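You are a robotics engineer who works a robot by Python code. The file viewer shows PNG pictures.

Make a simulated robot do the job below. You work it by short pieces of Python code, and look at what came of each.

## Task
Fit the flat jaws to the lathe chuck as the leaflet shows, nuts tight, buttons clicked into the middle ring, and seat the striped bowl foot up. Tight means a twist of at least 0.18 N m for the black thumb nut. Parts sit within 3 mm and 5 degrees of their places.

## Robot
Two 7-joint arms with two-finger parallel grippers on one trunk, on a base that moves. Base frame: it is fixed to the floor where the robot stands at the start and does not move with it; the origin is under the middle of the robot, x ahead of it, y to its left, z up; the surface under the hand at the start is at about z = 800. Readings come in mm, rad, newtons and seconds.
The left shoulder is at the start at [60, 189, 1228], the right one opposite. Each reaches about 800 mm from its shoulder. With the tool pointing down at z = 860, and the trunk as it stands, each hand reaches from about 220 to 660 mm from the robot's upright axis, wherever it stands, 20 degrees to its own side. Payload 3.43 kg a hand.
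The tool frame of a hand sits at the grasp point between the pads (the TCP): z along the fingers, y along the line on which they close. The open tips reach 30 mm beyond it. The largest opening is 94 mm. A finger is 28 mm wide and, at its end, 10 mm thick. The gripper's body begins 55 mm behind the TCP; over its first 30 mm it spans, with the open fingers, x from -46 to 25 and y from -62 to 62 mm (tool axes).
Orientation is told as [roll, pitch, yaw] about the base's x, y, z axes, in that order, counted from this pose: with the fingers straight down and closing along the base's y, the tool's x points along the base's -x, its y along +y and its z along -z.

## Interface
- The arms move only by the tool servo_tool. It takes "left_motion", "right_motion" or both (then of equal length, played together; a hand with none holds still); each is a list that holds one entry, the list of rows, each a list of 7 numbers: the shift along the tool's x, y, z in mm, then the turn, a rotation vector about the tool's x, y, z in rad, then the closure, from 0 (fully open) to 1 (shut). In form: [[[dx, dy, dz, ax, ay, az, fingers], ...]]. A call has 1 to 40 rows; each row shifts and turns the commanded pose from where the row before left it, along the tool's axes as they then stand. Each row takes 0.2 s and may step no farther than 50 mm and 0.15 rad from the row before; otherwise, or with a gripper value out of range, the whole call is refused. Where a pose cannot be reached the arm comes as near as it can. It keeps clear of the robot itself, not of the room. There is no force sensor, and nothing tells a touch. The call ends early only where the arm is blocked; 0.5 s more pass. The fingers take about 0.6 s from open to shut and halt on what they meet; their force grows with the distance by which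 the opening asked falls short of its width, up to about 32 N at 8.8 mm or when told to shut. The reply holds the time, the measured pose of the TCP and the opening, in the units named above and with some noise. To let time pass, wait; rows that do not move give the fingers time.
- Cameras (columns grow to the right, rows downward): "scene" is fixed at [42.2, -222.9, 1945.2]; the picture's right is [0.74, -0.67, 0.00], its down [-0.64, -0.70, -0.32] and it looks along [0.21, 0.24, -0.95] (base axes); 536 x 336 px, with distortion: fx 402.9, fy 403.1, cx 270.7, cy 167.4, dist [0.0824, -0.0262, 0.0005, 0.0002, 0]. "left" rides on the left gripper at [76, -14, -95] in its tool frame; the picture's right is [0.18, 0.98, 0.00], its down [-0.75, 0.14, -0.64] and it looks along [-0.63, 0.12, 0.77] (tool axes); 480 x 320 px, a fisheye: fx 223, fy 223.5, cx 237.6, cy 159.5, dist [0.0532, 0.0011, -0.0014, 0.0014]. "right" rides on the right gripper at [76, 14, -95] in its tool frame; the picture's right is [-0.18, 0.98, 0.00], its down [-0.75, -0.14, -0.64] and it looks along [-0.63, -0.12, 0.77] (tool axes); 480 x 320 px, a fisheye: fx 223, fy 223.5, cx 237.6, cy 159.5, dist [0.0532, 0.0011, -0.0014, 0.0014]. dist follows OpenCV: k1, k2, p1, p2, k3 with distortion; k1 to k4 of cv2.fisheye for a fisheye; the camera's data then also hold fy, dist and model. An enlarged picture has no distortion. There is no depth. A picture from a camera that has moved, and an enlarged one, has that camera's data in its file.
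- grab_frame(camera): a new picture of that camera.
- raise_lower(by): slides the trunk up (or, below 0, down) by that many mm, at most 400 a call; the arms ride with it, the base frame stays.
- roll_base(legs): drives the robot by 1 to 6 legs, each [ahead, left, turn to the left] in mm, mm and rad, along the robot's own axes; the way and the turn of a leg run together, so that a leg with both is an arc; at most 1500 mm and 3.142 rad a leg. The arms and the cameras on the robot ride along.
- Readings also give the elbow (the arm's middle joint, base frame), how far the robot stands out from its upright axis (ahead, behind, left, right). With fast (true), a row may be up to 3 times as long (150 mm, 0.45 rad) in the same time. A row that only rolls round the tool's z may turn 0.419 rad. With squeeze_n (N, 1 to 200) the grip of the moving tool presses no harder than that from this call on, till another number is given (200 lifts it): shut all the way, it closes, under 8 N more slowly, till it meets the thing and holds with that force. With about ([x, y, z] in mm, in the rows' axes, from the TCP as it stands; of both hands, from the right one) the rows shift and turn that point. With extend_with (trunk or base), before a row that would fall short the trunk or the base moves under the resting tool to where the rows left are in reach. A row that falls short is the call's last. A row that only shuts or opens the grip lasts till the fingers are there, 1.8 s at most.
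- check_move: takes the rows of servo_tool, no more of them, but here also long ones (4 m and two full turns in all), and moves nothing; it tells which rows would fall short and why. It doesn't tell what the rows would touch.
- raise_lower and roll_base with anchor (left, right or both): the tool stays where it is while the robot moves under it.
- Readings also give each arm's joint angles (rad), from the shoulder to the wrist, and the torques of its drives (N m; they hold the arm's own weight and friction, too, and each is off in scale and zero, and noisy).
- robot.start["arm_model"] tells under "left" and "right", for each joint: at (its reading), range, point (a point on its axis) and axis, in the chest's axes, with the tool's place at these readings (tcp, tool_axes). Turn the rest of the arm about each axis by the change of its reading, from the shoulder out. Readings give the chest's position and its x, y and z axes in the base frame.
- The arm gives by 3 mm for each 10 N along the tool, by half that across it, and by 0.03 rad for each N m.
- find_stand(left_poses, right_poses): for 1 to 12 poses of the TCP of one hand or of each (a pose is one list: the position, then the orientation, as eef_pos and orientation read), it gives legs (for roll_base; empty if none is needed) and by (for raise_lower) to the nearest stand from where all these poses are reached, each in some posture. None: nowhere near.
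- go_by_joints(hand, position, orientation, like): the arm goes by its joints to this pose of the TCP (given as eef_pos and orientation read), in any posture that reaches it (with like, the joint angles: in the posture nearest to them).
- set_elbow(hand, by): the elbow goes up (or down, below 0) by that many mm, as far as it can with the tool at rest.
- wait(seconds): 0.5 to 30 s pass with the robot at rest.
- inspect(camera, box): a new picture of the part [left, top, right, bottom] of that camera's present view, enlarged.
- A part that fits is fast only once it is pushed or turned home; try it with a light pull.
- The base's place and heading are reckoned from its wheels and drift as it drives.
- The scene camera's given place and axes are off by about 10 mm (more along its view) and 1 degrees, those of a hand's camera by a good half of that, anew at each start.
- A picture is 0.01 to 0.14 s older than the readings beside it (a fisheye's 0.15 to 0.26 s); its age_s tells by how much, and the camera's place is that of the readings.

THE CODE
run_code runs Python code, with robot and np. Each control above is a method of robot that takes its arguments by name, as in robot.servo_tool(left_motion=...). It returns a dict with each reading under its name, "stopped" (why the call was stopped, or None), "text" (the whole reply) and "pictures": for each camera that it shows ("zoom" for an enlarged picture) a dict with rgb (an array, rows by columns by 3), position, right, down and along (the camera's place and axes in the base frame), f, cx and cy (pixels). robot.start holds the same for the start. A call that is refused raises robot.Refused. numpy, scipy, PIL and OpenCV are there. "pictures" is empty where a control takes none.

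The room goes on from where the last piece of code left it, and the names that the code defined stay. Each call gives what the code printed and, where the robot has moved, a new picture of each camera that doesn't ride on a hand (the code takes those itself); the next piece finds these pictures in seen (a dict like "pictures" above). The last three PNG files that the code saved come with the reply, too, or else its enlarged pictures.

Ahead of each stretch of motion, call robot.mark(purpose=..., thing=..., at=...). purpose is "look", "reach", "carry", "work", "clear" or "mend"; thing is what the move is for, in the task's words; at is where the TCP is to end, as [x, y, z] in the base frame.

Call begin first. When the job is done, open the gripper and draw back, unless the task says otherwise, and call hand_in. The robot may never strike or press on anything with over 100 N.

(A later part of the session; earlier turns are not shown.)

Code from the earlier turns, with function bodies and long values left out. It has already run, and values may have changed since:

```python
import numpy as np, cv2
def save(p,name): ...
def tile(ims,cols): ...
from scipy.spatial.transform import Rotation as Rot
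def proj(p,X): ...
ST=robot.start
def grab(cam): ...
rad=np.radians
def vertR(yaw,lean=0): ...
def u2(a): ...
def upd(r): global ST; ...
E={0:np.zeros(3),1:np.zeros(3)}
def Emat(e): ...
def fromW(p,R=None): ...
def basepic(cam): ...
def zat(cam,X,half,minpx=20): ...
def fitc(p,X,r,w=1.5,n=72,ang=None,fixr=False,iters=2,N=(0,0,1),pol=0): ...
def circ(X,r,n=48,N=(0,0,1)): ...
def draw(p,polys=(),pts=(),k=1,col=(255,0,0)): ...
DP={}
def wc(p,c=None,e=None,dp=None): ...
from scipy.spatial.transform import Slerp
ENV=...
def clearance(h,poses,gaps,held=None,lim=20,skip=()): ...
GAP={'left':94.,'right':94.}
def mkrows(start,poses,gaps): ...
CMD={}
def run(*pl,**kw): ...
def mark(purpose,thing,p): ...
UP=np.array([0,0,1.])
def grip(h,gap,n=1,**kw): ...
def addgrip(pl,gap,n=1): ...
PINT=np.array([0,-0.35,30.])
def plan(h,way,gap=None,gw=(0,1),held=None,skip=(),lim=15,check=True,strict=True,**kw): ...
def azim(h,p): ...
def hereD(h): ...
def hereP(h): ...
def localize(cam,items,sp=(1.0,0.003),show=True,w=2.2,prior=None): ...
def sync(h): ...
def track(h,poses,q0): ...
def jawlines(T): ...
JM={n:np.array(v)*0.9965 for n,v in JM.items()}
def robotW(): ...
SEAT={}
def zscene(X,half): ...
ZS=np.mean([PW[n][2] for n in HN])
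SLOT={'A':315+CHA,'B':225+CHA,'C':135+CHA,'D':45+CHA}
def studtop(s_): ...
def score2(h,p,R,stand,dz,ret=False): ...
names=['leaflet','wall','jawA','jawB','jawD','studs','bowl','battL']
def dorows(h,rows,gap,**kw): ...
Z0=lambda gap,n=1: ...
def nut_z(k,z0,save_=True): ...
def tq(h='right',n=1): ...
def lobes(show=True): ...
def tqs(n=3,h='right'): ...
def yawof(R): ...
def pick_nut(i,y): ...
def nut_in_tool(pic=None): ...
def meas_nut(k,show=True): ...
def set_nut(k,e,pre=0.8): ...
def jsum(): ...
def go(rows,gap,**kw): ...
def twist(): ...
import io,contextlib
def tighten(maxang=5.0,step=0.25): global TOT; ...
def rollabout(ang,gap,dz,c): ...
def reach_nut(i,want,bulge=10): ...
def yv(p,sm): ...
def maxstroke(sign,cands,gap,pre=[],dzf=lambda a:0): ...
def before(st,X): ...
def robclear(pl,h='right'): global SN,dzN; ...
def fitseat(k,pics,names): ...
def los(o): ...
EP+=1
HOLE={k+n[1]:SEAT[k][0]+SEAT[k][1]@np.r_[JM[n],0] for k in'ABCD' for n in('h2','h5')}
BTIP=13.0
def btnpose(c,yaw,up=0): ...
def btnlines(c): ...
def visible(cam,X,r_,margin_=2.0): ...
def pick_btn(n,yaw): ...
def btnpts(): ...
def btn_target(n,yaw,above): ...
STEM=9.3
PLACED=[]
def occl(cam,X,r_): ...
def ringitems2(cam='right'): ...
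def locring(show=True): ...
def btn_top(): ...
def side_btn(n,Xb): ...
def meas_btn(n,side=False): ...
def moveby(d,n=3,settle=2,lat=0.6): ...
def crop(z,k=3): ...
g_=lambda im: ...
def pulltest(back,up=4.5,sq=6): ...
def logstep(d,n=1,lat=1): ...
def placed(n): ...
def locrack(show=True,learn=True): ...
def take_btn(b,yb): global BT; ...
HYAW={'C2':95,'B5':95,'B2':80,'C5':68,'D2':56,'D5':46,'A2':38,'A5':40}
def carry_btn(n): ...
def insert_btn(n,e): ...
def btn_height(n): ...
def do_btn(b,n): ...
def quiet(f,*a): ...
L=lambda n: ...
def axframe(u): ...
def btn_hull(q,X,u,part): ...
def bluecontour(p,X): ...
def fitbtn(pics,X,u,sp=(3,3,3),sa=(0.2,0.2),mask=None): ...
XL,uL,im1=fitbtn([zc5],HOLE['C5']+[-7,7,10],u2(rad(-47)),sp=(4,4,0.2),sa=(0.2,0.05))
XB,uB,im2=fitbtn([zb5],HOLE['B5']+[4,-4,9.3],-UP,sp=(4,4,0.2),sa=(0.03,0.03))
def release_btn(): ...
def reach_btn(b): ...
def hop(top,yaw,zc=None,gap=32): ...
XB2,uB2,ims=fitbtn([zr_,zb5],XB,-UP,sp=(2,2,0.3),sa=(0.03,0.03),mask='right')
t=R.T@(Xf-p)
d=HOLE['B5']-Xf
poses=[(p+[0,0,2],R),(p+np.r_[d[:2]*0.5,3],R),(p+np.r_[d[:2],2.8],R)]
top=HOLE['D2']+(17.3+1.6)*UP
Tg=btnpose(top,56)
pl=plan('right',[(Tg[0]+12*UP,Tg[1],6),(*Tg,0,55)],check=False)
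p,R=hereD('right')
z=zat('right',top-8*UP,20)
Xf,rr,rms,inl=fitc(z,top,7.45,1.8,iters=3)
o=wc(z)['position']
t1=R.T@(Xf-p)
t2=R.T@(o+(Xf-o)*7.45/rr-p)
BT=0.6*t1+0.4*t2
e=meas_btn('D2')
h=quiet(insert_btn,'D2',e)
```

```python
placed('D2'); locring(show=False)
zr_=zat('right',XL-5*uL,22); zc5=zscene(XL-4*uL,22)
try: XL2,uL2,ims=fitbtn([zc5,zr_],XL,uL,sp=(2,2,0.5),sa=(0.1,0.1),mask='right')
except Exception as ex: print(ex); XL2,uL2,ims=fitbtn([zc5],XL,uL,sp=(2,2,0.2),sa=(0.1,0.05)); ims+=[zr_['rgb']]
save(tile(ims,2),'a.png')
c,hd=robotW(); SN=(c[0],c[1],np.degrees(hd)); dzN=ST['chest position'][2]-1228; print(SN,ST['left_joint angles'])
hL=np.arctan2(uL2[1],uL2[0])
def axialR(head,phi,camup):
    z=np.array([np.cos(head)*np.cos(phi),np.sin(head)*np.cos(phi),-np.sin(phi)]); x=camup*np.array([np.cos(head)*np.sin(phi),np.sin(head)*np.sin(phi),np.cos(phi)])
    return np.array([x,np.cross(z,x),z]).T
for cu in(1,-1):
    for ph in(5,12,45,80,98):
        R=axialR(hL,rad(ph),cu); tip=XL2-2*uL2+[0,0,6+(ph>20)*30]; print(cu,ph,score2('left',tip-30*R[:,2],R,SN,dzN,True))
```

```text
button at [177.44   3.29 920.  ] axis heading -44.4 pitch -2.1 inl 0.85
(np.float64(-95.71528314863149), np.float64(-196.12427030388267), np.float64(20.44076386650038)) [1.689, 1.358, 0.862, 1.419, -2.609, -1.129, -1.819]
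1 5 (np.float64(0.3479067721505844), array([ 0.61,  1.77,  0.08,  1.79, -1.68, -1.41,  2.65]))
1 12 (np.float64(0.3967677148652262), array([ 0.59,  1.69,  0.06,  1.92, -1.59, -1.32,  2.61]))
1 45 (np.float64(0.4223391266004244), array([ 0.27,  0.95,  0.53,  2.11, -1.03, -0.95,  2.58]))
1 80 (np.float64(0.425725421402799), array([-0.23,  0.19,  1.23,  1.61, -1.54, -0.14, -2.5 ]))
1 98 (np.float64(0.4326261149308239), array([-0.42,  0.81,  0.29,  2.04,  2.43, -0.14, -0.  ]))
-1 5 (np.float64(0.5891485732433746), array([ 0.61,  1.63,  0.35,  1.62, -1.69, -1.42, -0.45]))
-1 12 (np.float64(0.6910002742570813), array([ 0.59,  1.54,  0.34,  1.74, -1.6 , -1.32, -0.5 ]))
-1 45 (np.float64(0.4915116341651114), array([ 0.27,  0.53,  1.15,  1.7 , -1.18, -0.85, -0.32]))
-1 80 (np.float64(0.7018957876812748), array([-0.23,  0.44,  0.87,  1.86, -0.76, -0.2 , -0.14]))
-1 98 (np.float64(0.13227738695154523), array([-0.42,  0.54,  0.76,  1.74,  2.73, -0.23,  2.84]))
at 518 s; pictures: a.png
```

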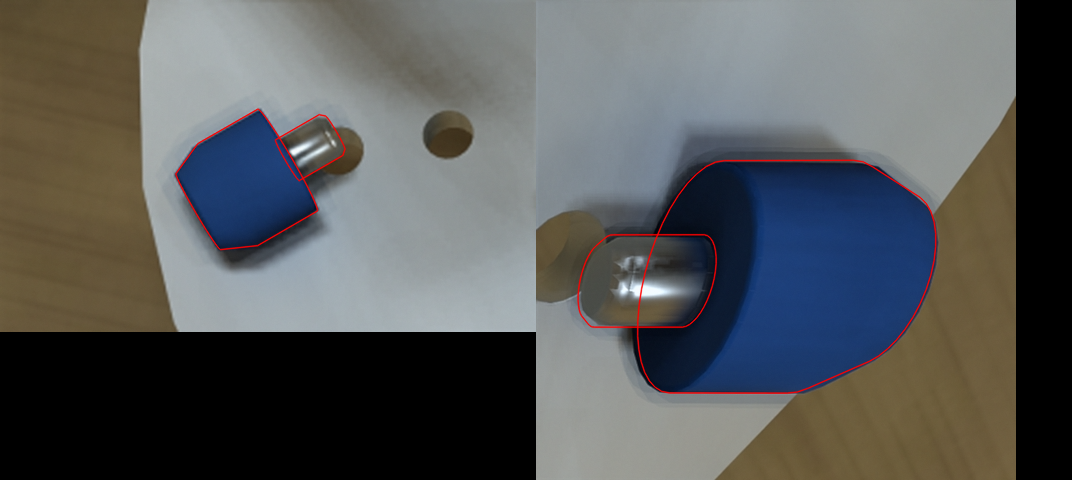

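```python
release_btn()
p0,R0_=CMD['right']; pe=np.array([318,-160,985.])
pl=plan('right',[(p0+16*UP,R0_,8,110),(p0+[6,-14,36],R0_,20,170),(pe,vertR(rad(54)),0)],gap=30,lim=12,w=0.7,v=220); assert min(robclear(pl))>8 and all(94*(1-r[6])>29.5 for r in pl['rows'])
addgrip(pl,30,2); run(pl)
def scene_heights(ns):
    ims=[];out={}
    for n in ns:
        try:
            z=zscene(HOLE[n]+[0,0,9],20)
            with contextlib.redirect_stdout(io.StringIO()): X,u,im=fitbtn([z],HOLE[n],-UP,sp=(0.15,0.15,2),sa=(0.005,0.005))
            out[n]=round(float(X[2]-HOLE[n][2]),2); ims+=im
        except Exception as ex: out[n]=None
    print(out); return ims
ims=scene_heights(['C2','B5','B2','D2']); print(visible('right',HOLE['C5']+12*UP,12),proj(wc(basepic('right')),HOLE['C5']))
save(tile(ims+[grab('right')['rgb']],3),'a.png')
XL,uL=XL2,u2(hL); XL[2]=919.95
RLp=axialR(hL,rad(1),-1); TLg=(XL-3.5*uL+6.6*UP-30*RLp[:,2],RLp); TLpre=(TLg[0]-24*uL+3*UP,RLp)
CMD['left']=hereP('left'); H0=CMD['left']; mid=Slerp([0,1],Rot.from_matrix([H0[1],RLp]))(0.75).as_matrix()
pl=plan('left',[(TLpre[0]-45*uL+[0,0,10],mid,40),(*TLpre,0,90)],gap=34,lim=25,w=0.7); print(robclear(pl,'left')); print(TLpre[0],clearance('left',[TLg],34,lim=12))
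print(track('left',pl['poses'],ST['left_joint angles'])[::3].round(2))
```

```text
t 518.9 right at [254.46  -2.34 947.94] err [-1.92  2.71  0.21] [ 0.18 -0.1   0.13] gap 29.7 q [-0.62  0.98  0.35  1.48  0.01  0.32 -0.  ] tq [  0.39 -14.3   -8.23  -2.94   0.1    0.    -0.03] cz 1307.9
right 7 rows; clearance {('finger', 'btnD2'): (4.0, 0)}
t 521.1 right at [ 316.7  -155.5   986.45] err [-1.3   4.5   1.45] [ 0.07 -0.24  0.19] gap 29.7 q [-0.22  0.73  0.46  1.76  0.01  0.18 -0.37] tq [  0.51 -12.48  -7.46  -2.21  -0.08   0.07   0.04] cz 1307.5
{'C2': 0.29, 'B5': 0.11, 'B2': 0.33, 'D2': 0.57}
True [[432.32 121.5 ]]
left 18 rows; clearance {('finger', 'jawC'): (5.6, 16), ('finger', 'btnC5'): (10.9, 17)}
[99, 100, 102, 104, 105, 109, 114, 120, 127, 132, 135, 138, 140, 142, 143, 144, 146, 147]
[136.37  43.53 930.07] {('finger', 'jawC'): (2.6, 0), ('finger', 'btnC5'): (2.0, 0)}
[[ 1.66  1.34  0.89  1.39 -2.58 -1.14 -1.8 ]
 [ 1.4   1.37  0.83  1.42 -2.34 -1.19 -1.55]
 [ 1.13  1.38  0.82  1.37 -2.13 -1.3  -1.15]
 [ 0.93  1.41  0.76  1.32 -1.99 -1.38 -0.74]
 [ 0.85  1.45  0.71  1.33 -1.93 -1.41 -0.58]
 [ 0.76  1.47  0.71  1.31 -1.86 -1.44 -0.42]]
at 521 s; pictures: scene, a.png
```

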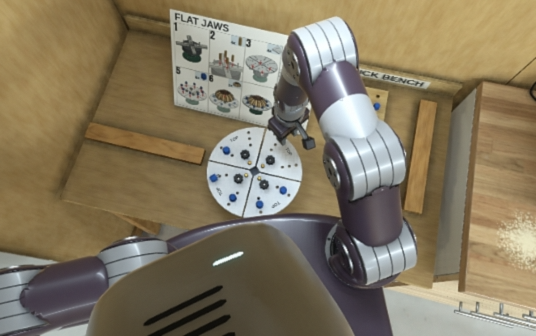

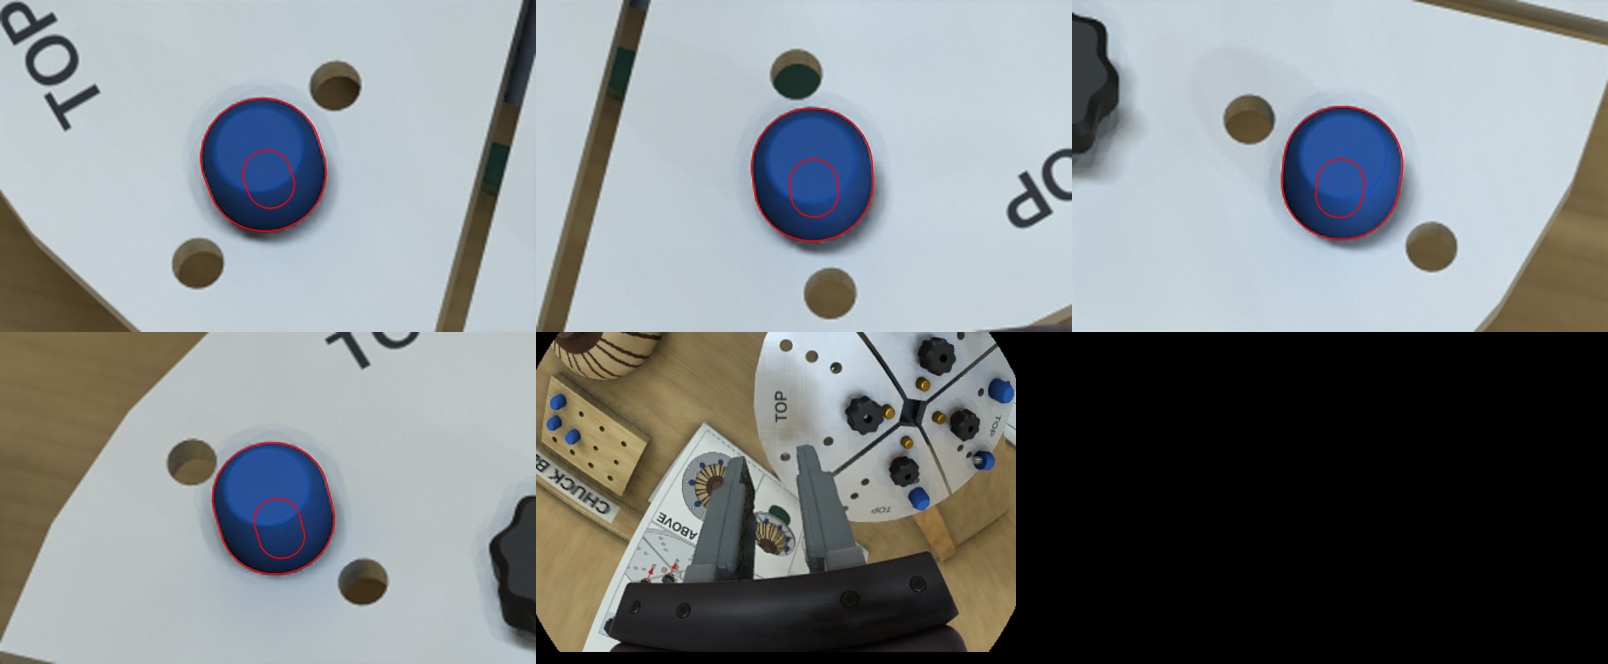

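```python
mark('mend','blue button',TLg[0]); addgrip(pl,34,3); run(pl)
def fingerlines(h):
    p,R=hereD(h); w=ST[h+'_finger_gap']/2; L=[]
    for s_ in(1,-1):
        for x in(-14,14): L.append(np.array([[x,s_*w,-20],[x,s_*w,30],[x,s_*(w+8),30],[x,s_*(w+9.8),27],[x,s_*(w+9.8),4]])@R.T+p)
    return L
locring(show=False)
under=[(SEAT['C'][0]+SEAT['C'][1]@np.r_[JM[n],-10]) for n in('h4','h5','h6','h1','h2','h3')]
zl_=zat('left',XL-10*uL,40); zs_=zscene(XL-22*uL,36); zr_=zat('right',XL-20*uL,30)
L=fingerlines('left')+[circ(X,4.25) for X in under]+jawlines(SEAT['C'])[:2]
save(tile([draw(zl_,L),draw(zs_,fingerlines('left')),draw(zr_,fingerlines('left'))],3),'a.png')
```

```text
t 525.9 left at [137.94  44.38 927.4 ] err [ 1.57  0.86 -2.67] [0.19 0.1  0.24] gap 34.3 q [ 0.72  1.54  0.61  1.37 -1.82 -1.45 -0.37] tq [ -0.33 -10.93  -2.72   1.42  -0.48  -1.07  -0.01] cz 1308.0
at 526 s; pictures: scene, a.png
```

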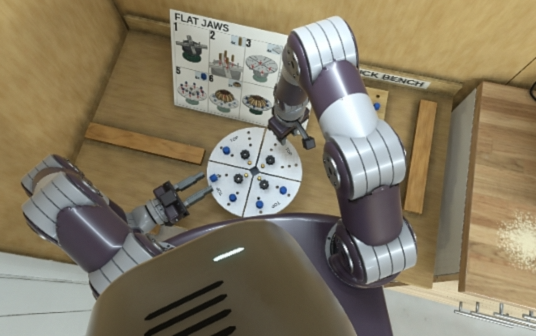

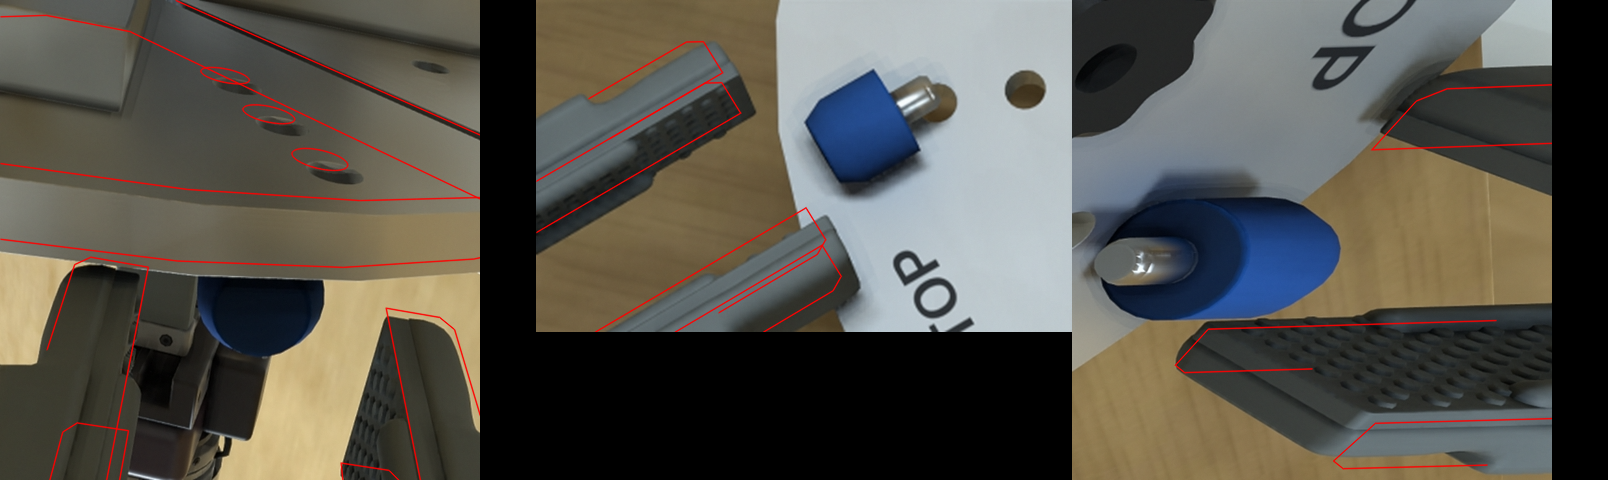

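```python
def locunder(h='left',first=None):
    zu=zat(h,np.array(under[:3]),12); key=(h,ST['time_s'])
    ob=localize(h,[(zu,X,4.25) for X in under[:3]],sp=(2.5,0.001),w=2.4,prior=first); return zu,ob
zu,ob=locunder(first=np.r_[fromW([0,0,0])*0+Emat(E[EP])[0].T@[0.5,-3.6,0],0,0,0])
save(tile([draw(zu,[circ(X,4.25) for X in under]+jawlines(SEAT['C'])[:2]),draw(zs_,fingerlines('left')),draw(zr_,fingerlines('left')),draw(zl_,fingerlines('left')+jawlines(SEAT['C'])[:2]+[circ(XL-17.3*uL,7.45,24,uL),circ(XL-11.6*uL,10,24,uL)])],2),'a.png')
p,R=hereD('left'); print(p,R.T@(XL-p))
```

```text
left loc n=3 [-0.04 -0.01 -0.6 ] [0. 0. 0.] maxres 0.5 r [4.37 4.29 4.33] true-cmd [ 2.05 -2.35 -3.17]
[138.42  41.18 926.9 ] [ 5.81  0.01 54.53]
at 526 s; pictures: a.png
```

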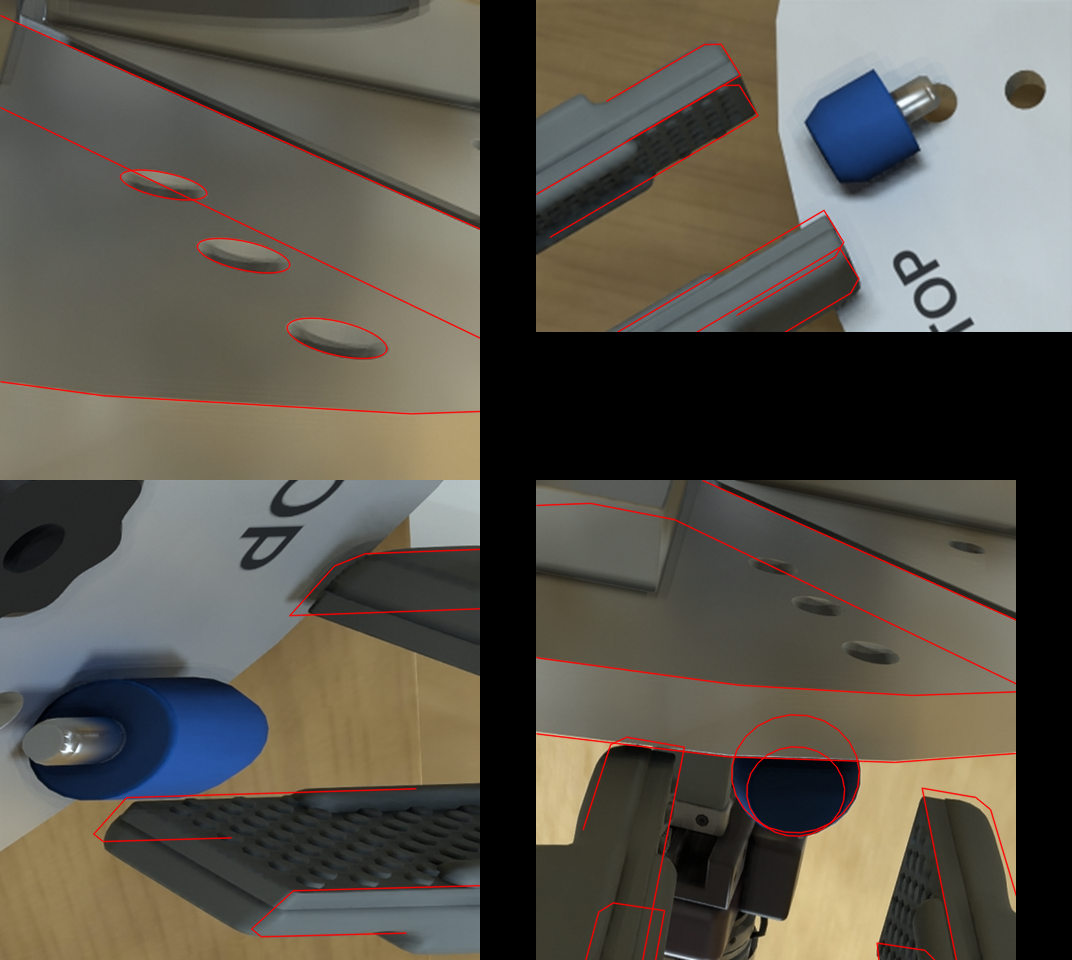

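```python
print(XL,uL,TLg,CMD['left'],HOLE['C5'],BT,PINT,BTIP,STEM,ZS,HYAW)
pl_=robot.grab_frame(camera='left')['pictures']; pr_=robot.grab_frame(camera='right')['pictures']
from PIL import Image
Image.fromarray(np.vstack([pl_['left']['rgb'],pr_['right']['rgb']])).resize((960,1280)).save('a.png')
```

```text
[177.44   3.29 919.95] [ 0.71 -0.7   0.  ] (array([153.52,  26.73, 927.07]), array([[-0.01,  0.7 ,  0.71],
       [ 0.01,  0.71, -0.7 ],
       [-1.  , -0.  , -0.02]])) (array([136.37,  43.53, 930.07]), array([[-0.01,  0.7 ,  0.71],
       [ 0.01,  0.71, -0.7 ],
       [-1.  , -0.  , -0.02]])) [183.7   -2.65 909.91] [-0.92  0.17 17.73] [ 0.   -0.35 30.  ] 13.0 9.3 899.9102438842576 {'C2': 95, 'B5': 95, 'B2': 80, 'C5': 68, 'D2': 56, 'D5': 46, 'A2': 38, 'A5': 40}
at 526 s; pictures: a.png
```

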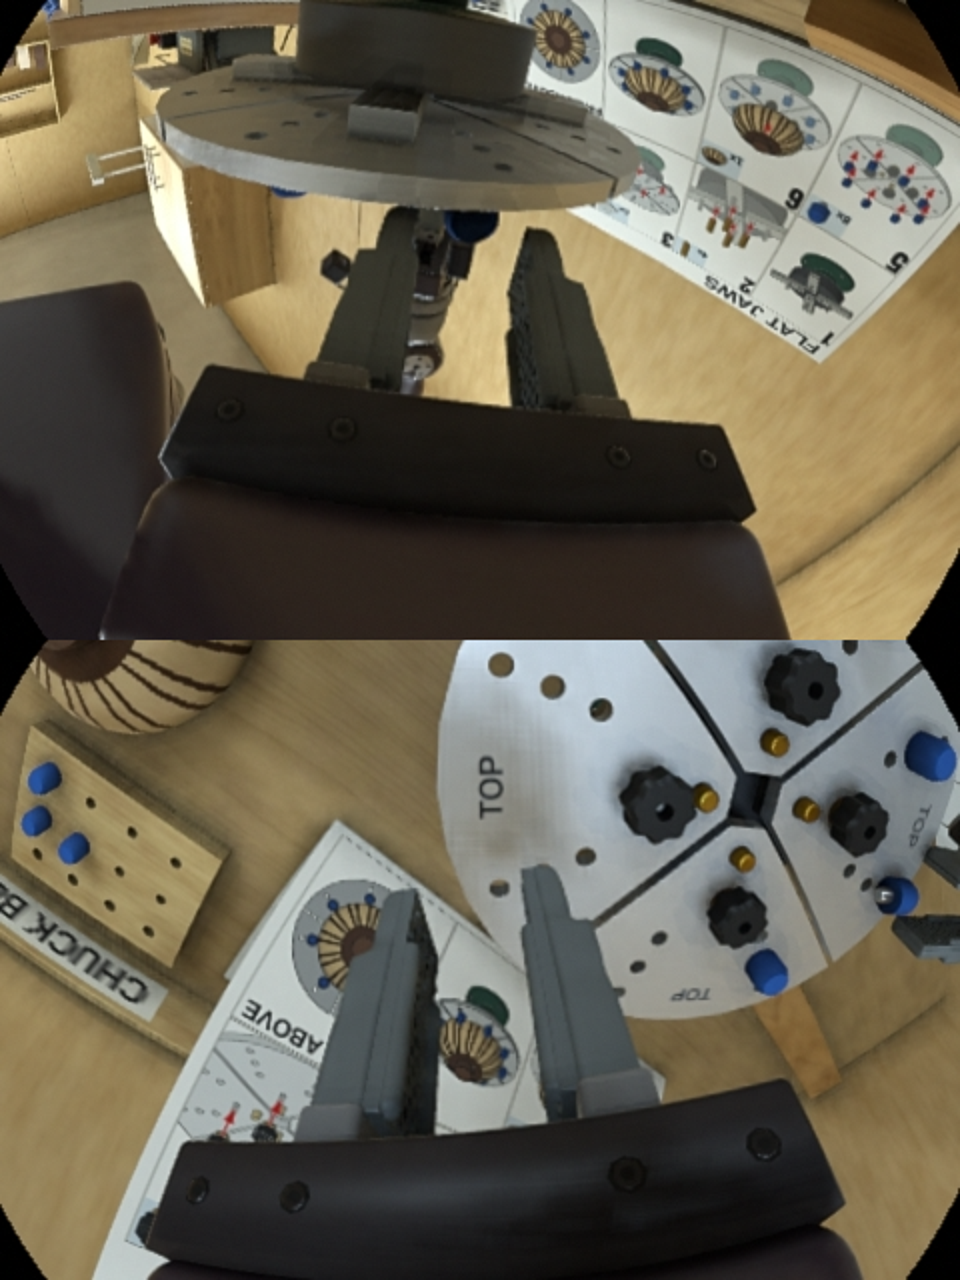

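```python
p0,R0_=CMD['left']; pt=hereD('left')[0]
mark('mend','blue button',pt+21*uL)
pl=plan('left',[(p0+21*uL,R0_,0,50)],check=False); print(np.round(pl['rows'],2)); print(robclear(pl,'left'))
print(robot.check_move(left_motion=[pl['rows']])['text'])
addgrip(pl,GAP['left'],3); run(pl)
zu,ob=locunder('left',first=None)
p,R=hereD('left'); print(p, R.T@(XL-p))
zr=zat('right',XL-5*uL,32); zs=zscene(XL-5*uL,35); zl=zat('left',XL-8*uL,32)
save(tile([zr['rgb'],zs['rgb'],zl['rgb'],zu['rgb']],2),'a.png')
```

```text
[[-0.11 -0.    6.18  0.    0.   -0.    0.64]
 [-0.15 -0.    8.64  0.    0.    0.    0.64]
 [-0.11  0.    6.18  0.    0.    0.    0.64]]
[147, 147, 147]
every row is in reach
t 527.2 left at [150.21  28.31 929.45] err [-1.16 -0.52 -0.62] [0.22 0.15 0.16] gap 34.3 q [ 0.62  1.54  0.62  1.38 -1.73 -1.48 -0.39] tq [ -0.32 -10.18  -2.89   1.03  -0.5   -1.09   0.  ] cz 1308.0
left loc n=1 [ 0.04  0.28 -0.09] [0. 0. 0.] maxres 0.0 r [4.05] true-cmd [-0.44 -0.08 -0.43]
[150.93  28.75 929.65] [ 8.89  0.26 36.96]
at 527 s; pictures: scene, a.png
```

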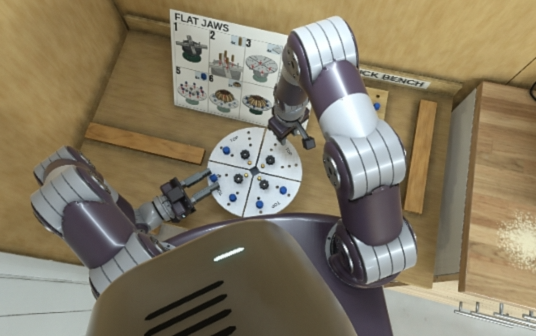

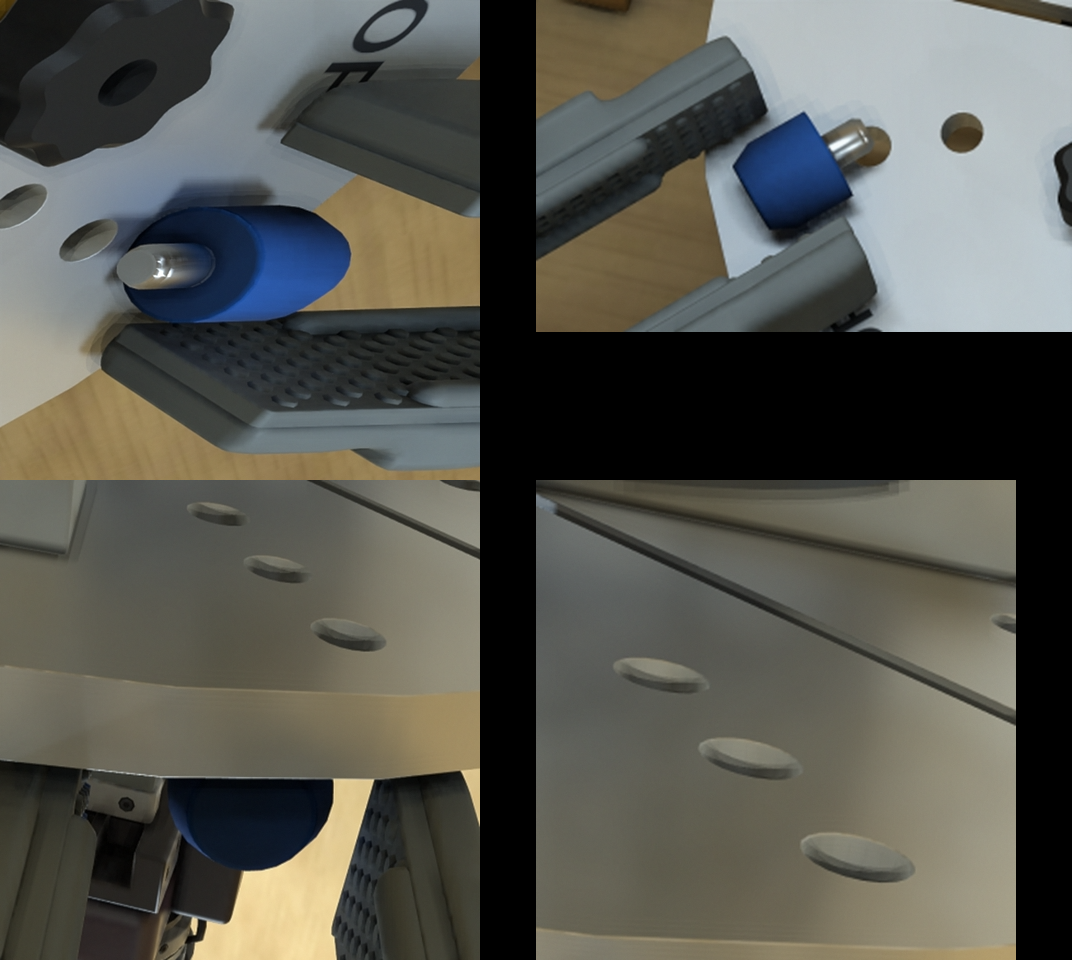

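```python
b=basepic('left'); pri=np.r_[fromW(CMD['left'][0]+[2.05,-2.35,-3.17])-b['tp'],0,0,0]; print(pri, [ (k,np.round(v,4)) for k,v in DP.items() if k[0]=='left'][-2:])
zu,ob=locunder('left',first=pri)
p,R=hereD('left'); print(p, R.T@(XL-p), np.degrees(np.arcsin(R[2,2])),np.degrees(np.arcsin(R[2,1])))
locring()
zr=zat('right',XL-5*uL,28); zs=zscene(XL-5*uL,30)
X2,u2,ims=fitbtn([zr,zs],XL,uL,sp=(2,2,0.3),sa=(0.05,0.05))
print(R.T@(X2-p))
save(tile(ims+[draw(zu,[circ(X,4.25) for X in under[:3]])],2),'a.png')
```

```text
[ 4.45  0.38 -3.    0.    0.    0.  ] [(('left', 525.9), array([ 2.47, -2.64, -0.6 ,  0.  ,  0.  ,  0.  ])), (('left', 527.2), array([ 1.11,  0.77, -0.26,  0.  ,  0.  ,  0.  ]))]
left loc n=0 [0. 0. 0.] [0. 0. 0.] maxres -1.0 r [] true-cmd [ 2.05 -2.35 -3.17]
[153.42  26.48 926.9 ] [ 6.22  0.15 33.53] -1.2593269358174894 0.049636987669479986
right loc n=9 [ 0.02  0.03 -0.04] [-0.09  0.11  0.14] maxres 0.8 r [4.31 4.31 4.36 4.34 4.29 4.35 4.28 4.29 4.29] true-cmd [0.25 3.25 0.99]
button at [177.56   3.33 919.76] axis heading -44.7 pitch -1.8 inl 0.63
[ 6.4   0.27 33.59]
at 527 s; pictures: a.png
```

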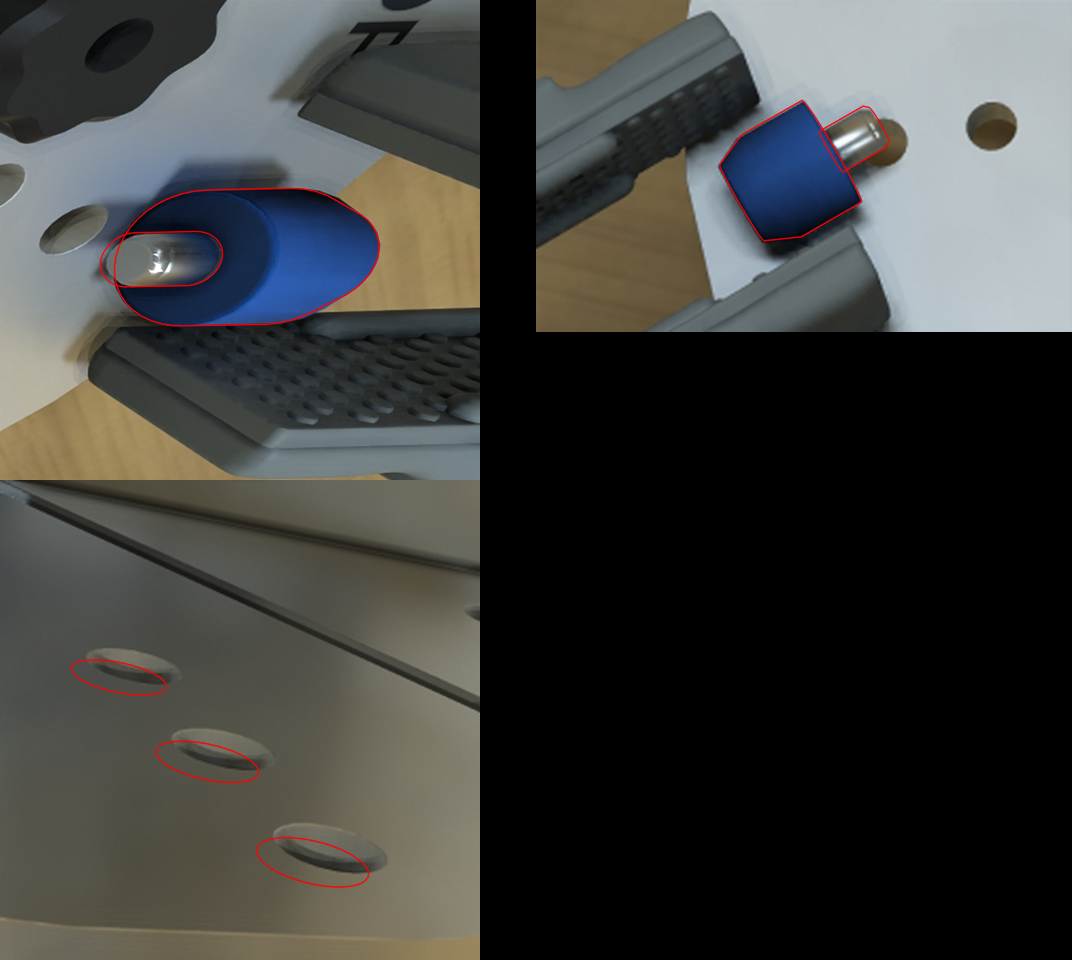

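```python
b=basepic('left'); key=('left',ST['time_s'])
for off in([0,0,0],[0.5,-1,-1],[1,-2,-1],[1,-1,-2],[0,-2,0]):
    pri=np.r_[fromW(CMD['left'][0]+off)-b['tp'],0,0,0]
    zu,ob=locunder('left',first=pri)
print(under)
print(hereD('left')[0],hereP('left')[0],CMD['left'][0])
L=fingerlines('left')
save(tile([draw(zr,L),draw(zs,L),draw(zu,[circ(X,4.25) for X in under[:3]])],2),'a.png')
```

```text
left loc n=2 [0.55 0.13 0.02] [0.02 0.03 0.02] maxres 1.1 r [3.91 4.61] true-cmd [ 0.52 -0.22  0.02]
left loc n=3 [-1.18 -1.51 -1.01] [-0.02 -0.03 -0.02] maxres 2.5 r [4.13 4.03 4.  ] true-cmd [-1.34 -1.54 -2.01]
left loc n=1 [ 0.39 -0.7  -1.05] [-0.  0. -0.] maxres 0.0 r [4.3] true-cmd [ 0.91 -2.79 -2.05]
left loc n=3 [ 0.44 -1.5  -0.26] [0. 0. 0.] maxres 0.5 r [4.37 4.3  4.31] true-cmd [ 0.48 -2.48 -2.26]
left loc n=0 [0. 0. 0.] [0. 0. 0.] maxres -1.0 r [] true-cmd [ 0. -2.  0.]
[array([176.55,  14.88, 899.91]), array([183.7 ,  -2.65, 899.91]), array([190.85, -20.18, 899.91]), array([114.2 , -46.81, 899.91]), array([131.66, -54.15, 899.91]), array([149.11, -61.49, 899.91])]
[151.37  26.83 930.07] [150.21  28.31 929.45] [151.37  28.83 930.07]
at 527 s; pictures: a.png
```

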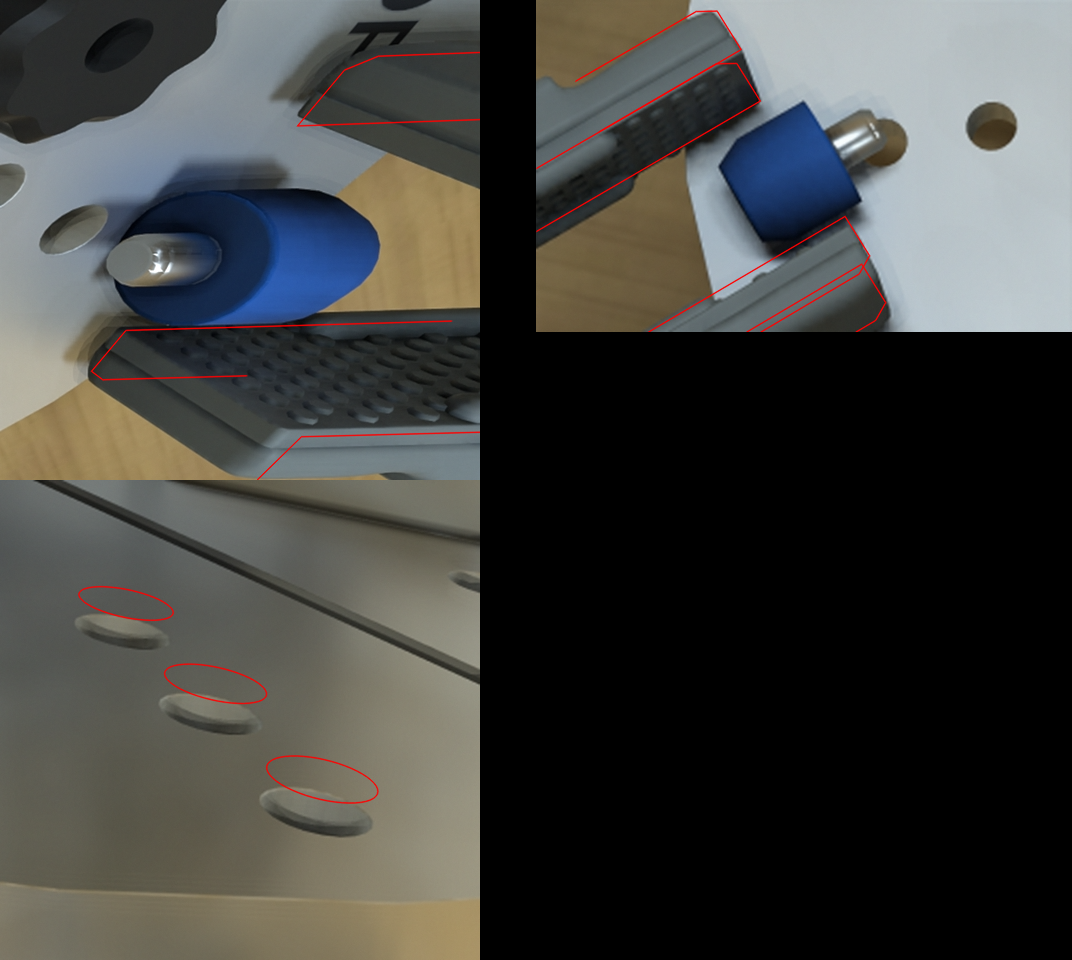

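```python
pri=np.r_[fromW(CMD['left'][0]+[0.5,-2.4,-2.3])-b['tp'],0,0,0]
zu,ob=locunder('left',first=pri); p,R=hereD('left'); print(R.T@(XL-p))
mark('mend','blue button',p)
grip('left',0,1,squeeze_n=200)
r=upd(robot.wait(seconds=0.5))
b=basepic('left'); pri=np.r_[fromW(CMD['left'][0]+[0.5,-2.4,-2.3])-b['tp'],0,0,0]
zu,ob=locunder('left',first=pri); p,R=hereD('left'); locring()
zr=zat('right',XL-5*uL,28); zs=zscene(XL-5*uL,30); zl=zat('left',XL-8*uL,25)
save(tile([zr['rgb'],zs['rgb'],zl['rgb']],2),'a.png'); print(ST['left_finger_gap'])
```

```text
left loc n=3 [-0.2  -0.04 -0.01] [ 0.  0. -0.] maxres 0.3 r [4.37 4.32 4.33] true-cmd [ 0.32 -2.32 -2.31]
[ 7.05  1.34 34.81]
t 527.8 left at [150.12  28.01 929.56] err [-1.25 -0.82 -0.52] [0.15 0.19 0.17] gap 18.4 q [ 0.62  1.54  0.62  1.38 -1.73 -1.48 -0.39] tq [ -0.62 -10.61  -2.89   1.15  -0.52  -1.1    0.04] cz 1308.0
left loc n=3 [-0.01 -0.1   0.17] [0. 0. 0.] maxres 0.4 r [4.38 4.31 4.33] true-cmd [ 0.44 -2.47 -2.13]
Traceback (most recent call last):
  File "code211", line 20, in locring
    it=ringitems2(); ob=localize('right',it,sp=(1.5,0.002),w=2.8,show=False); key=('right',ST['time_s'])
  File "code211", line 16, in ringitems2
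    if d@b['along']>0.55 and -d[2]>0.5 and visible(cam,X,4.25,1.5) and not occl(cam,X,4.25): ok.append((n,X))
                                                                           ~~~~^^^^^^^^^^^^
  File "code211", line 4, in occl
    q=wc(basepic(cam)); uv=proj(q,circ(X,r_+1.5,10)); Hs=[hull2(proj(q,np.r_[circ(studtop(k)+7*UP,13.5,12),circ(studtop(k)-14*UP,9,12),circ(studtop(k)-7*UP,13.5,12)])) for k in'ABCD']
                                                                                  ~~~~~~~^^^
  File "code99", line 13, in studtop
    def studtop(s_): return np.r_[CH,ZS+HST]+49.85*u2(rad(SLOT[s_]))
                                                   ~~^^^^^^^^^^^^^^^
TypeError: 'numpy.ndarray' object is not callable
at 528 s; pictures: scene, 1924_zoom.png, 1929_zoom.png
```

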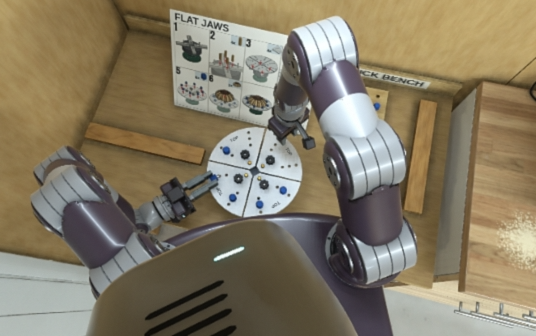

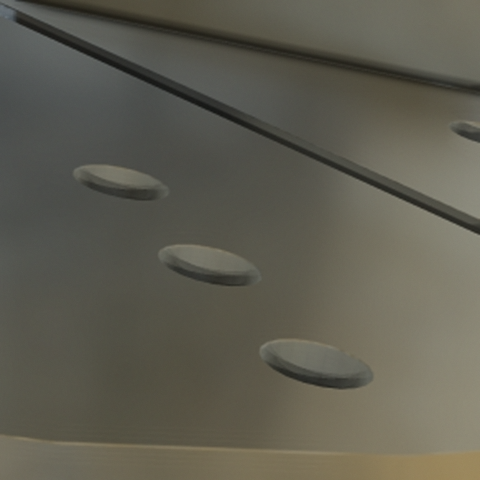

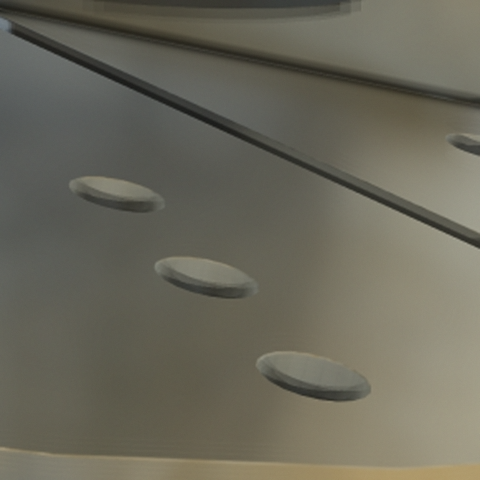

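```python
uL2=u2
def u2(a): return np.array([np.cos(a),np.sin(a),0.])
print(studtop('C'),SLOT)
import types,dis
used=set()
for k_,v_ in list(globals().items()):
    if isinstance(v_,types.FunctionType):
        def names(c):
            s=set(i.argval for i in dis.get_instructions(c) if i.opname=='LOAD_GLOBAL')
            for cc in c.co_consts:
                if isinstance(cc,types.CodeType): s|=names(cc)
            return s
        for n_ in names(v_.__code__)&{'b','L','p','R','key','X2','zr','zs','zl','pri','pl_','pr_','f','off','ims','ob','zu','p0','pt','r','pl'}: print(k_,n_)
locring()
zr=zat('right',XL-5*uL,28); zs=zscene(XL-5*uL,30); zl=zat('left',XL-8*uL,25)
save(tile([zr['rgb'],zs['rgb'],zl['rgb']],2),'a.png'); print(ST['left_finger_gap'])
```

```text
[184.38 -56.22 924.03] {'A': np.float64(314.69116539033416), 'B': np.float64(224.69116539033416), 'C': np.float64(134.69116539033416), 'D': np.float64(44.69116539033417)}
lev pt
right loc n=10 [ 0.    0.04 -0.04] [-0.03  0.17  0.17] maxres 4.9 r [4.31 4.31 4.36 4.33 4.29 3.99 4.31 4.29 4.28 4.28] true-cmd [0.35 3.21 0.76]
18.4
at 528 s; pictures: a.png
```

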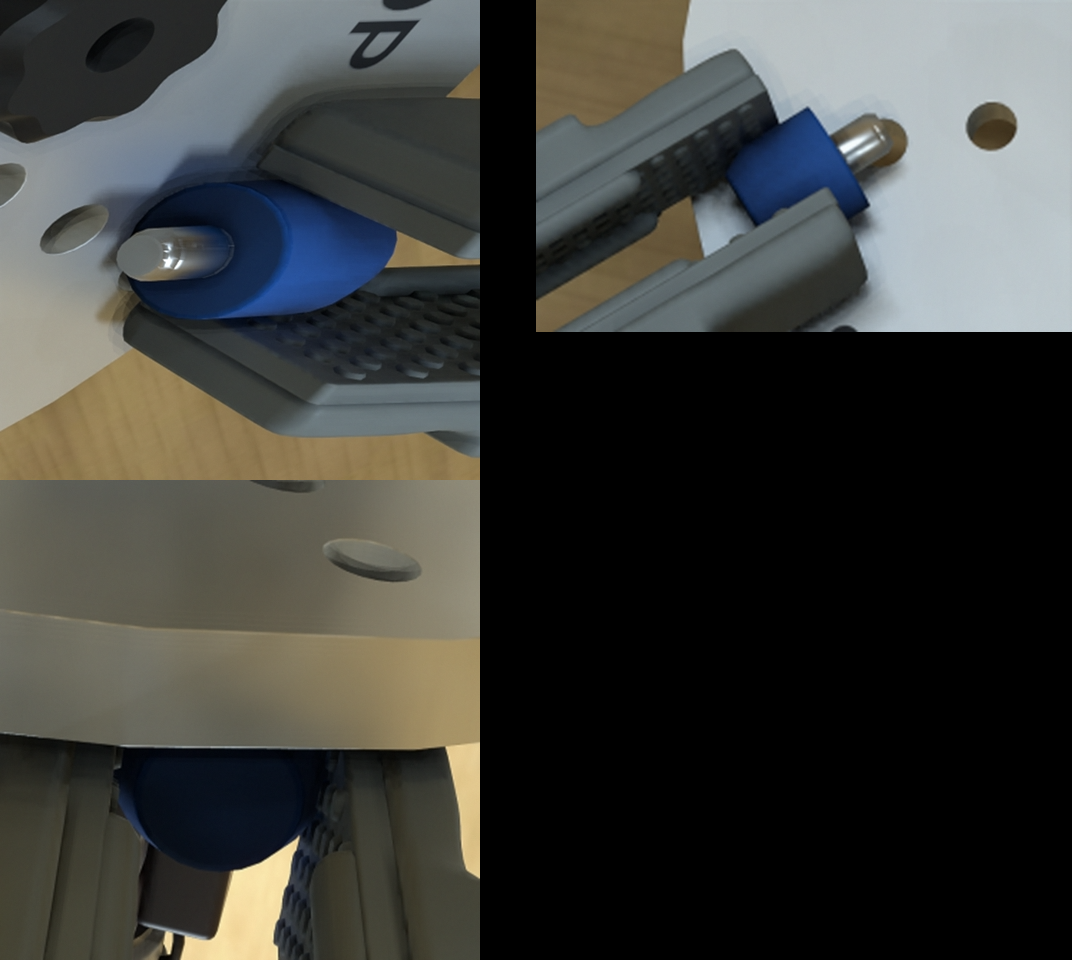

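```python
BTL=np.array([7.05,0,17.5]); ENV.pop('btnC5',None)
def btnptsL(): return np.concatenate([circ(BTL+[0,0,z],r_,12) for z,r_ in[(0,7.4),(6,10),(17.3,10),(17.3+STEM,4)]])
def btn_targetL(n,yaw,above):
    R=vertR(rad(yaw)); return HOLE[n]+(above+17.3)*UP-R@BTL,R
for y in(-44,-30,-15,0,10,20,35):
    T=btn_targetL('C5',y,0); print(y,clearance('left',[T],30,lim=15), robclear(dict(poses=[T]),'left'))
```

```text
-44 {('finger', 'chuck'): (14.4, 0), ('finger', 'jawD'): (8.6, 0), ('finger', 'jawC'): (4.8, 0), ('finger', 'nutC'): (7.9, 0)} [114]
-30 {('finger', 'chuck'): (14.2, 0), ('finger', 'jawD'): (9.8, 0), ('finger', 'jawC'): (4.8, 0), ('finger', 'nutC'): (8.8, 0)} [99]
-15 {('finger', 'chuck'): (14.3, 0), ('finger', 'jawD'): (12.9, 0), ('finger', 'jawC'): (4.8, 0), ('finger', 'nutC'): (13.1, 0)} [89]
0 {('finger', 'chuck'): (14.8, 0), ('finger', 'jawC'): (4.8, 0), ('finger', 'nutC'): (14.6, 0)} [85]
10 {('finger', 'jawD'): (14.2, 0), ('finger', 'jawC'): (4.8, 0), ('finger', 'nutC'): (14.0, 0)} [85]
20 {('finger', 'jawD'): (11.5, 0), ('finger', 'jawC'): (4.8, 0), ('finger', 'nutC'): (14.2, 0)} [89]
35 {('finger', 'jawD'): (9.1, 0), ('finger', 'jawC'): (4.8, 0)} [91]
at 528 s; pictures: none, as the robot has not moved
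```

```python
p0,R0_=CMD['left']; hL_=np.arctan2(uL[1],uL[0]); q0=np.array(ST['left_joint angles']) if 'left_joint angles' in ST else None
print([k for k in ST if k.startswith('left')])
print(np.degrees(azim('left',HOLE['C5'])))
PLS={}
for y in(-20,-10,0,10):
    T=btn_targetL('C5',y,15)
    for nm,mids in dict(a=[(p0+14*UP,R0_,6,70),(p0+[4,-4,42],axialR(hL_+rad(3),rad(12),-1),20),(T[0]+[-14,12,32],axialR(rad(-44+0.6*(y+44)),rad(60),-1),15),(T[0]+14*UP,T[1],8),(*T,0,70)]).items():
        pl=plan('left',mids,held=btnptsL(),lim=12,w=0.7,v=200,strict=False)
        print(y,pl['ok'],min(robclear(pl,'left')),clearance('left',pl['poses'][2:-1],20,held=btnptsL(),lim=14))
        Q=track('left',pl['poses'],ST[[k for k in ST if k.startswith('left') and 'joint' in k and 'torq' not in k][0]]); print(np.round(Q[::2],2)); PLS[y]=pl
```

```text
['left_eef_pos', 'left_orientation', 'left_finger_gap', 'left_joint angles', 'left_joint torques', 'left_elbow']
-1.601710621533088
left 15 rows; clearance {('held', 'jawC'): (5.7, 14)}
-20 True 51 {}
[[ 0.62  1.47  0.69  1.36 -1.73 -1.49 -0.38]
 [ 0.58  1.22  0.79  1.59 -1.58 -1.36 -0.46]
 [ 0.44  0.97  0.86  1.8  -1.26 -1.22 -0.5 ]
 [ 0.21  0.76  0.87  1.96 -0.91 -1.08 -0.45]
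 [-0.05  0.63  0.78  2.08 -0.58 -0.84 -0.34]
 [-0.25  0.65  0.61  2.1  -0.36 -0.5  -0.21]
 [-0.37  0.75  0.42  2.03 -0.19 -0.13 -0.17]
 [-0.39  0.77  0.5   1.91  0.04 -0.04 -0.35]]
left 16 rows; clearance {('held', 'jawC'): (5.7, 15)}
-10 True 47 {('held', 'jawC'): (14.0, 12)}
[[ 0.62  1.48  0.69  1.36 -1.73 -1.49 -0.38]
 [ 0.59  1.25  0.77  1.58 -1.59 -1.37 -0.46]
 [ 0.46  1.05  0.79  1.83 -1.27 -1.25 -0.53]
 [ 0.25  0.86  0.8   2.01 -0.91 -1.17 -0.49]
 [-0.01  0.74  0.7   2.15 -0.55 -1.   -0.37]
 [-0.22  0.71  0.54  2.2  -0.31 -0.69 -0.22]
 [-0.34  0.74  0.44  2.1  -0.18 -0.29 -0.09]
 [-0.39  0.78  0.43  1.97  0.03 -0.04 -0.17]]
left 16 rows; clearance {('held', 'jawC'): (5.7, 15)}
0 True 43 {}
[[ 0.62  1.47  0.69  1.36 -1.73 -1.49 -0.38]
 [ 0.58  1.23  0.79  1.58 -1.58 -1.36 -0.46]
 [ 0.46  1.01  0.85  1.81 -1.24 -1.26 -0.51]
 [ 0.23  0.81  0.87  1.98 -0.84 -1.19 -0.45]
 [-0.05  0.7   0.77  2.13 -0.47 -1.03 -0.3 ]
 [-0.25  0.68  0.59  2.18 -0.22 -0.7  -0.14]
 [-0.35  0.72  0.47  2.09 -0.11 -0.3   0.01]
 [-0.38  0.78  0.43  1.97  0.03 -0.04 -0.  ]]
left 17 rows; clearance {('held', 'jawC'): (5.7, 16)}
10 True 39 {}
[[ 0.62  1.47  0.69  1.36 -1.73 -1.49 -0.38]
 [ 0.59  1.24  0.78  1.58 -1.59 -1.37 -0.46]
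 [ 0.47  1.01  0.87  1.78 -1.26 -1.28 -0.5 ]
 [ 0.25  0.86  0.87  1.97 -0.86 -1.25 -0.46]
 [-0.02  0.76  0.76  2.14 -0.46 -1.15 -0.3 ]
 [-0.25  0.69  0.63  2.21 -0.18 -0.85 -0.12]
 [-0.34  0.79  0.38  2.22 -0.06 -0.5   0.04]
 [-0.38  0.9   0.17  2.18  0.   -0.16  0.15]
 [-0.38  0.88  0.31  2.02  0.02 -0.07  0.18]]
at 528 s; pictures: scene
```

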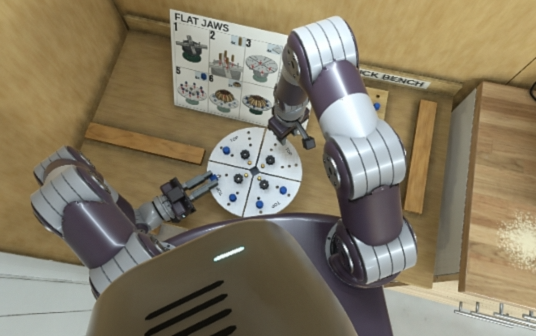

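```python
YL=-5; T=btn_targetL('C5',YL,16)
way=[(p0+14*UP,R0_,6,70),(p0+[4,-4,42],axialR(hL_+rad(3),rad(12),-1),20),(T[0]+[-14,12,32],axialR(rad(-44+0.6*(YL+44)),rad(60),-1),15),(T[0]+14*UP,T[1],8),(*T,0,70)]
pl=plan('left',way,held=btnptsL(),lim=12,w=0.62,v=200); assert min(robclear(pl,'left'))>8
assert all(r[6]==1 for r in pl['rows'])
mark('mend','blue button',btn_targetL('C5',YL,0)[0]); addgrip(pl,0,3); run(pl)
def locringL(show=True):
    it=ringitems2('left'); ob=localize('left',it,sp=(1.5,0.002),w=2.8,show=False); key=('left',ST['time_s'])
    return localize('left',it,sp=(1.5,0.002),w=1.2,show=show,prior=DP[key].copy())
locringL(); locring()
p,R=hereD('left'); c=p+R@BTL
zl=zat('left',c+R@[0,0,10],24); zr=zat('right',c+R@[0,0,16],26)
save(tile([draw(zl,[circ(c,7.45),circ(HOLE['C5'],4.25)]),draw(zr,[circ(c-17.3*UP,10),circ(HOLE['C5'],4.25)]),basepic('left')['rgb']],2),'a.png')
```

```text
left 17 rows; clearance {('held', 'jawC'): (6.7, 16)}
t 532.6 left at [189.99  -3.6  959.8 ] err [-0.73 -0.34 -0.91] [ 0.06 -0.07 -0.01] gap 18.4 q [-0.39  0.81  0.43  1.96  0.02 -0.05 -0.08] tq [ -0.45 -11.89  -6.72  -1.22  -0.13   0.09   0.01] cz 1309.1
left loc n=7 [-0.03 -0.28  0.2 ] [ 0.15 -0.08  0.11] maxres 6.3 r [4.48 4.26 4.27 4.28 4.33 4.31 4.48] true-cmd [-0.76 -2.59 -0.03]
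right loc n=9 [ 0.    0.01 -0.01] [-0.03  0.02  0.12] maxres 0.7 r [4.31 4.3  4.36 4.34 4.28 4.32 4.26 4.28 4.29] true-cmd [0.61 2.37 0.83]
at 533 s; pictures: scene, a.png
```

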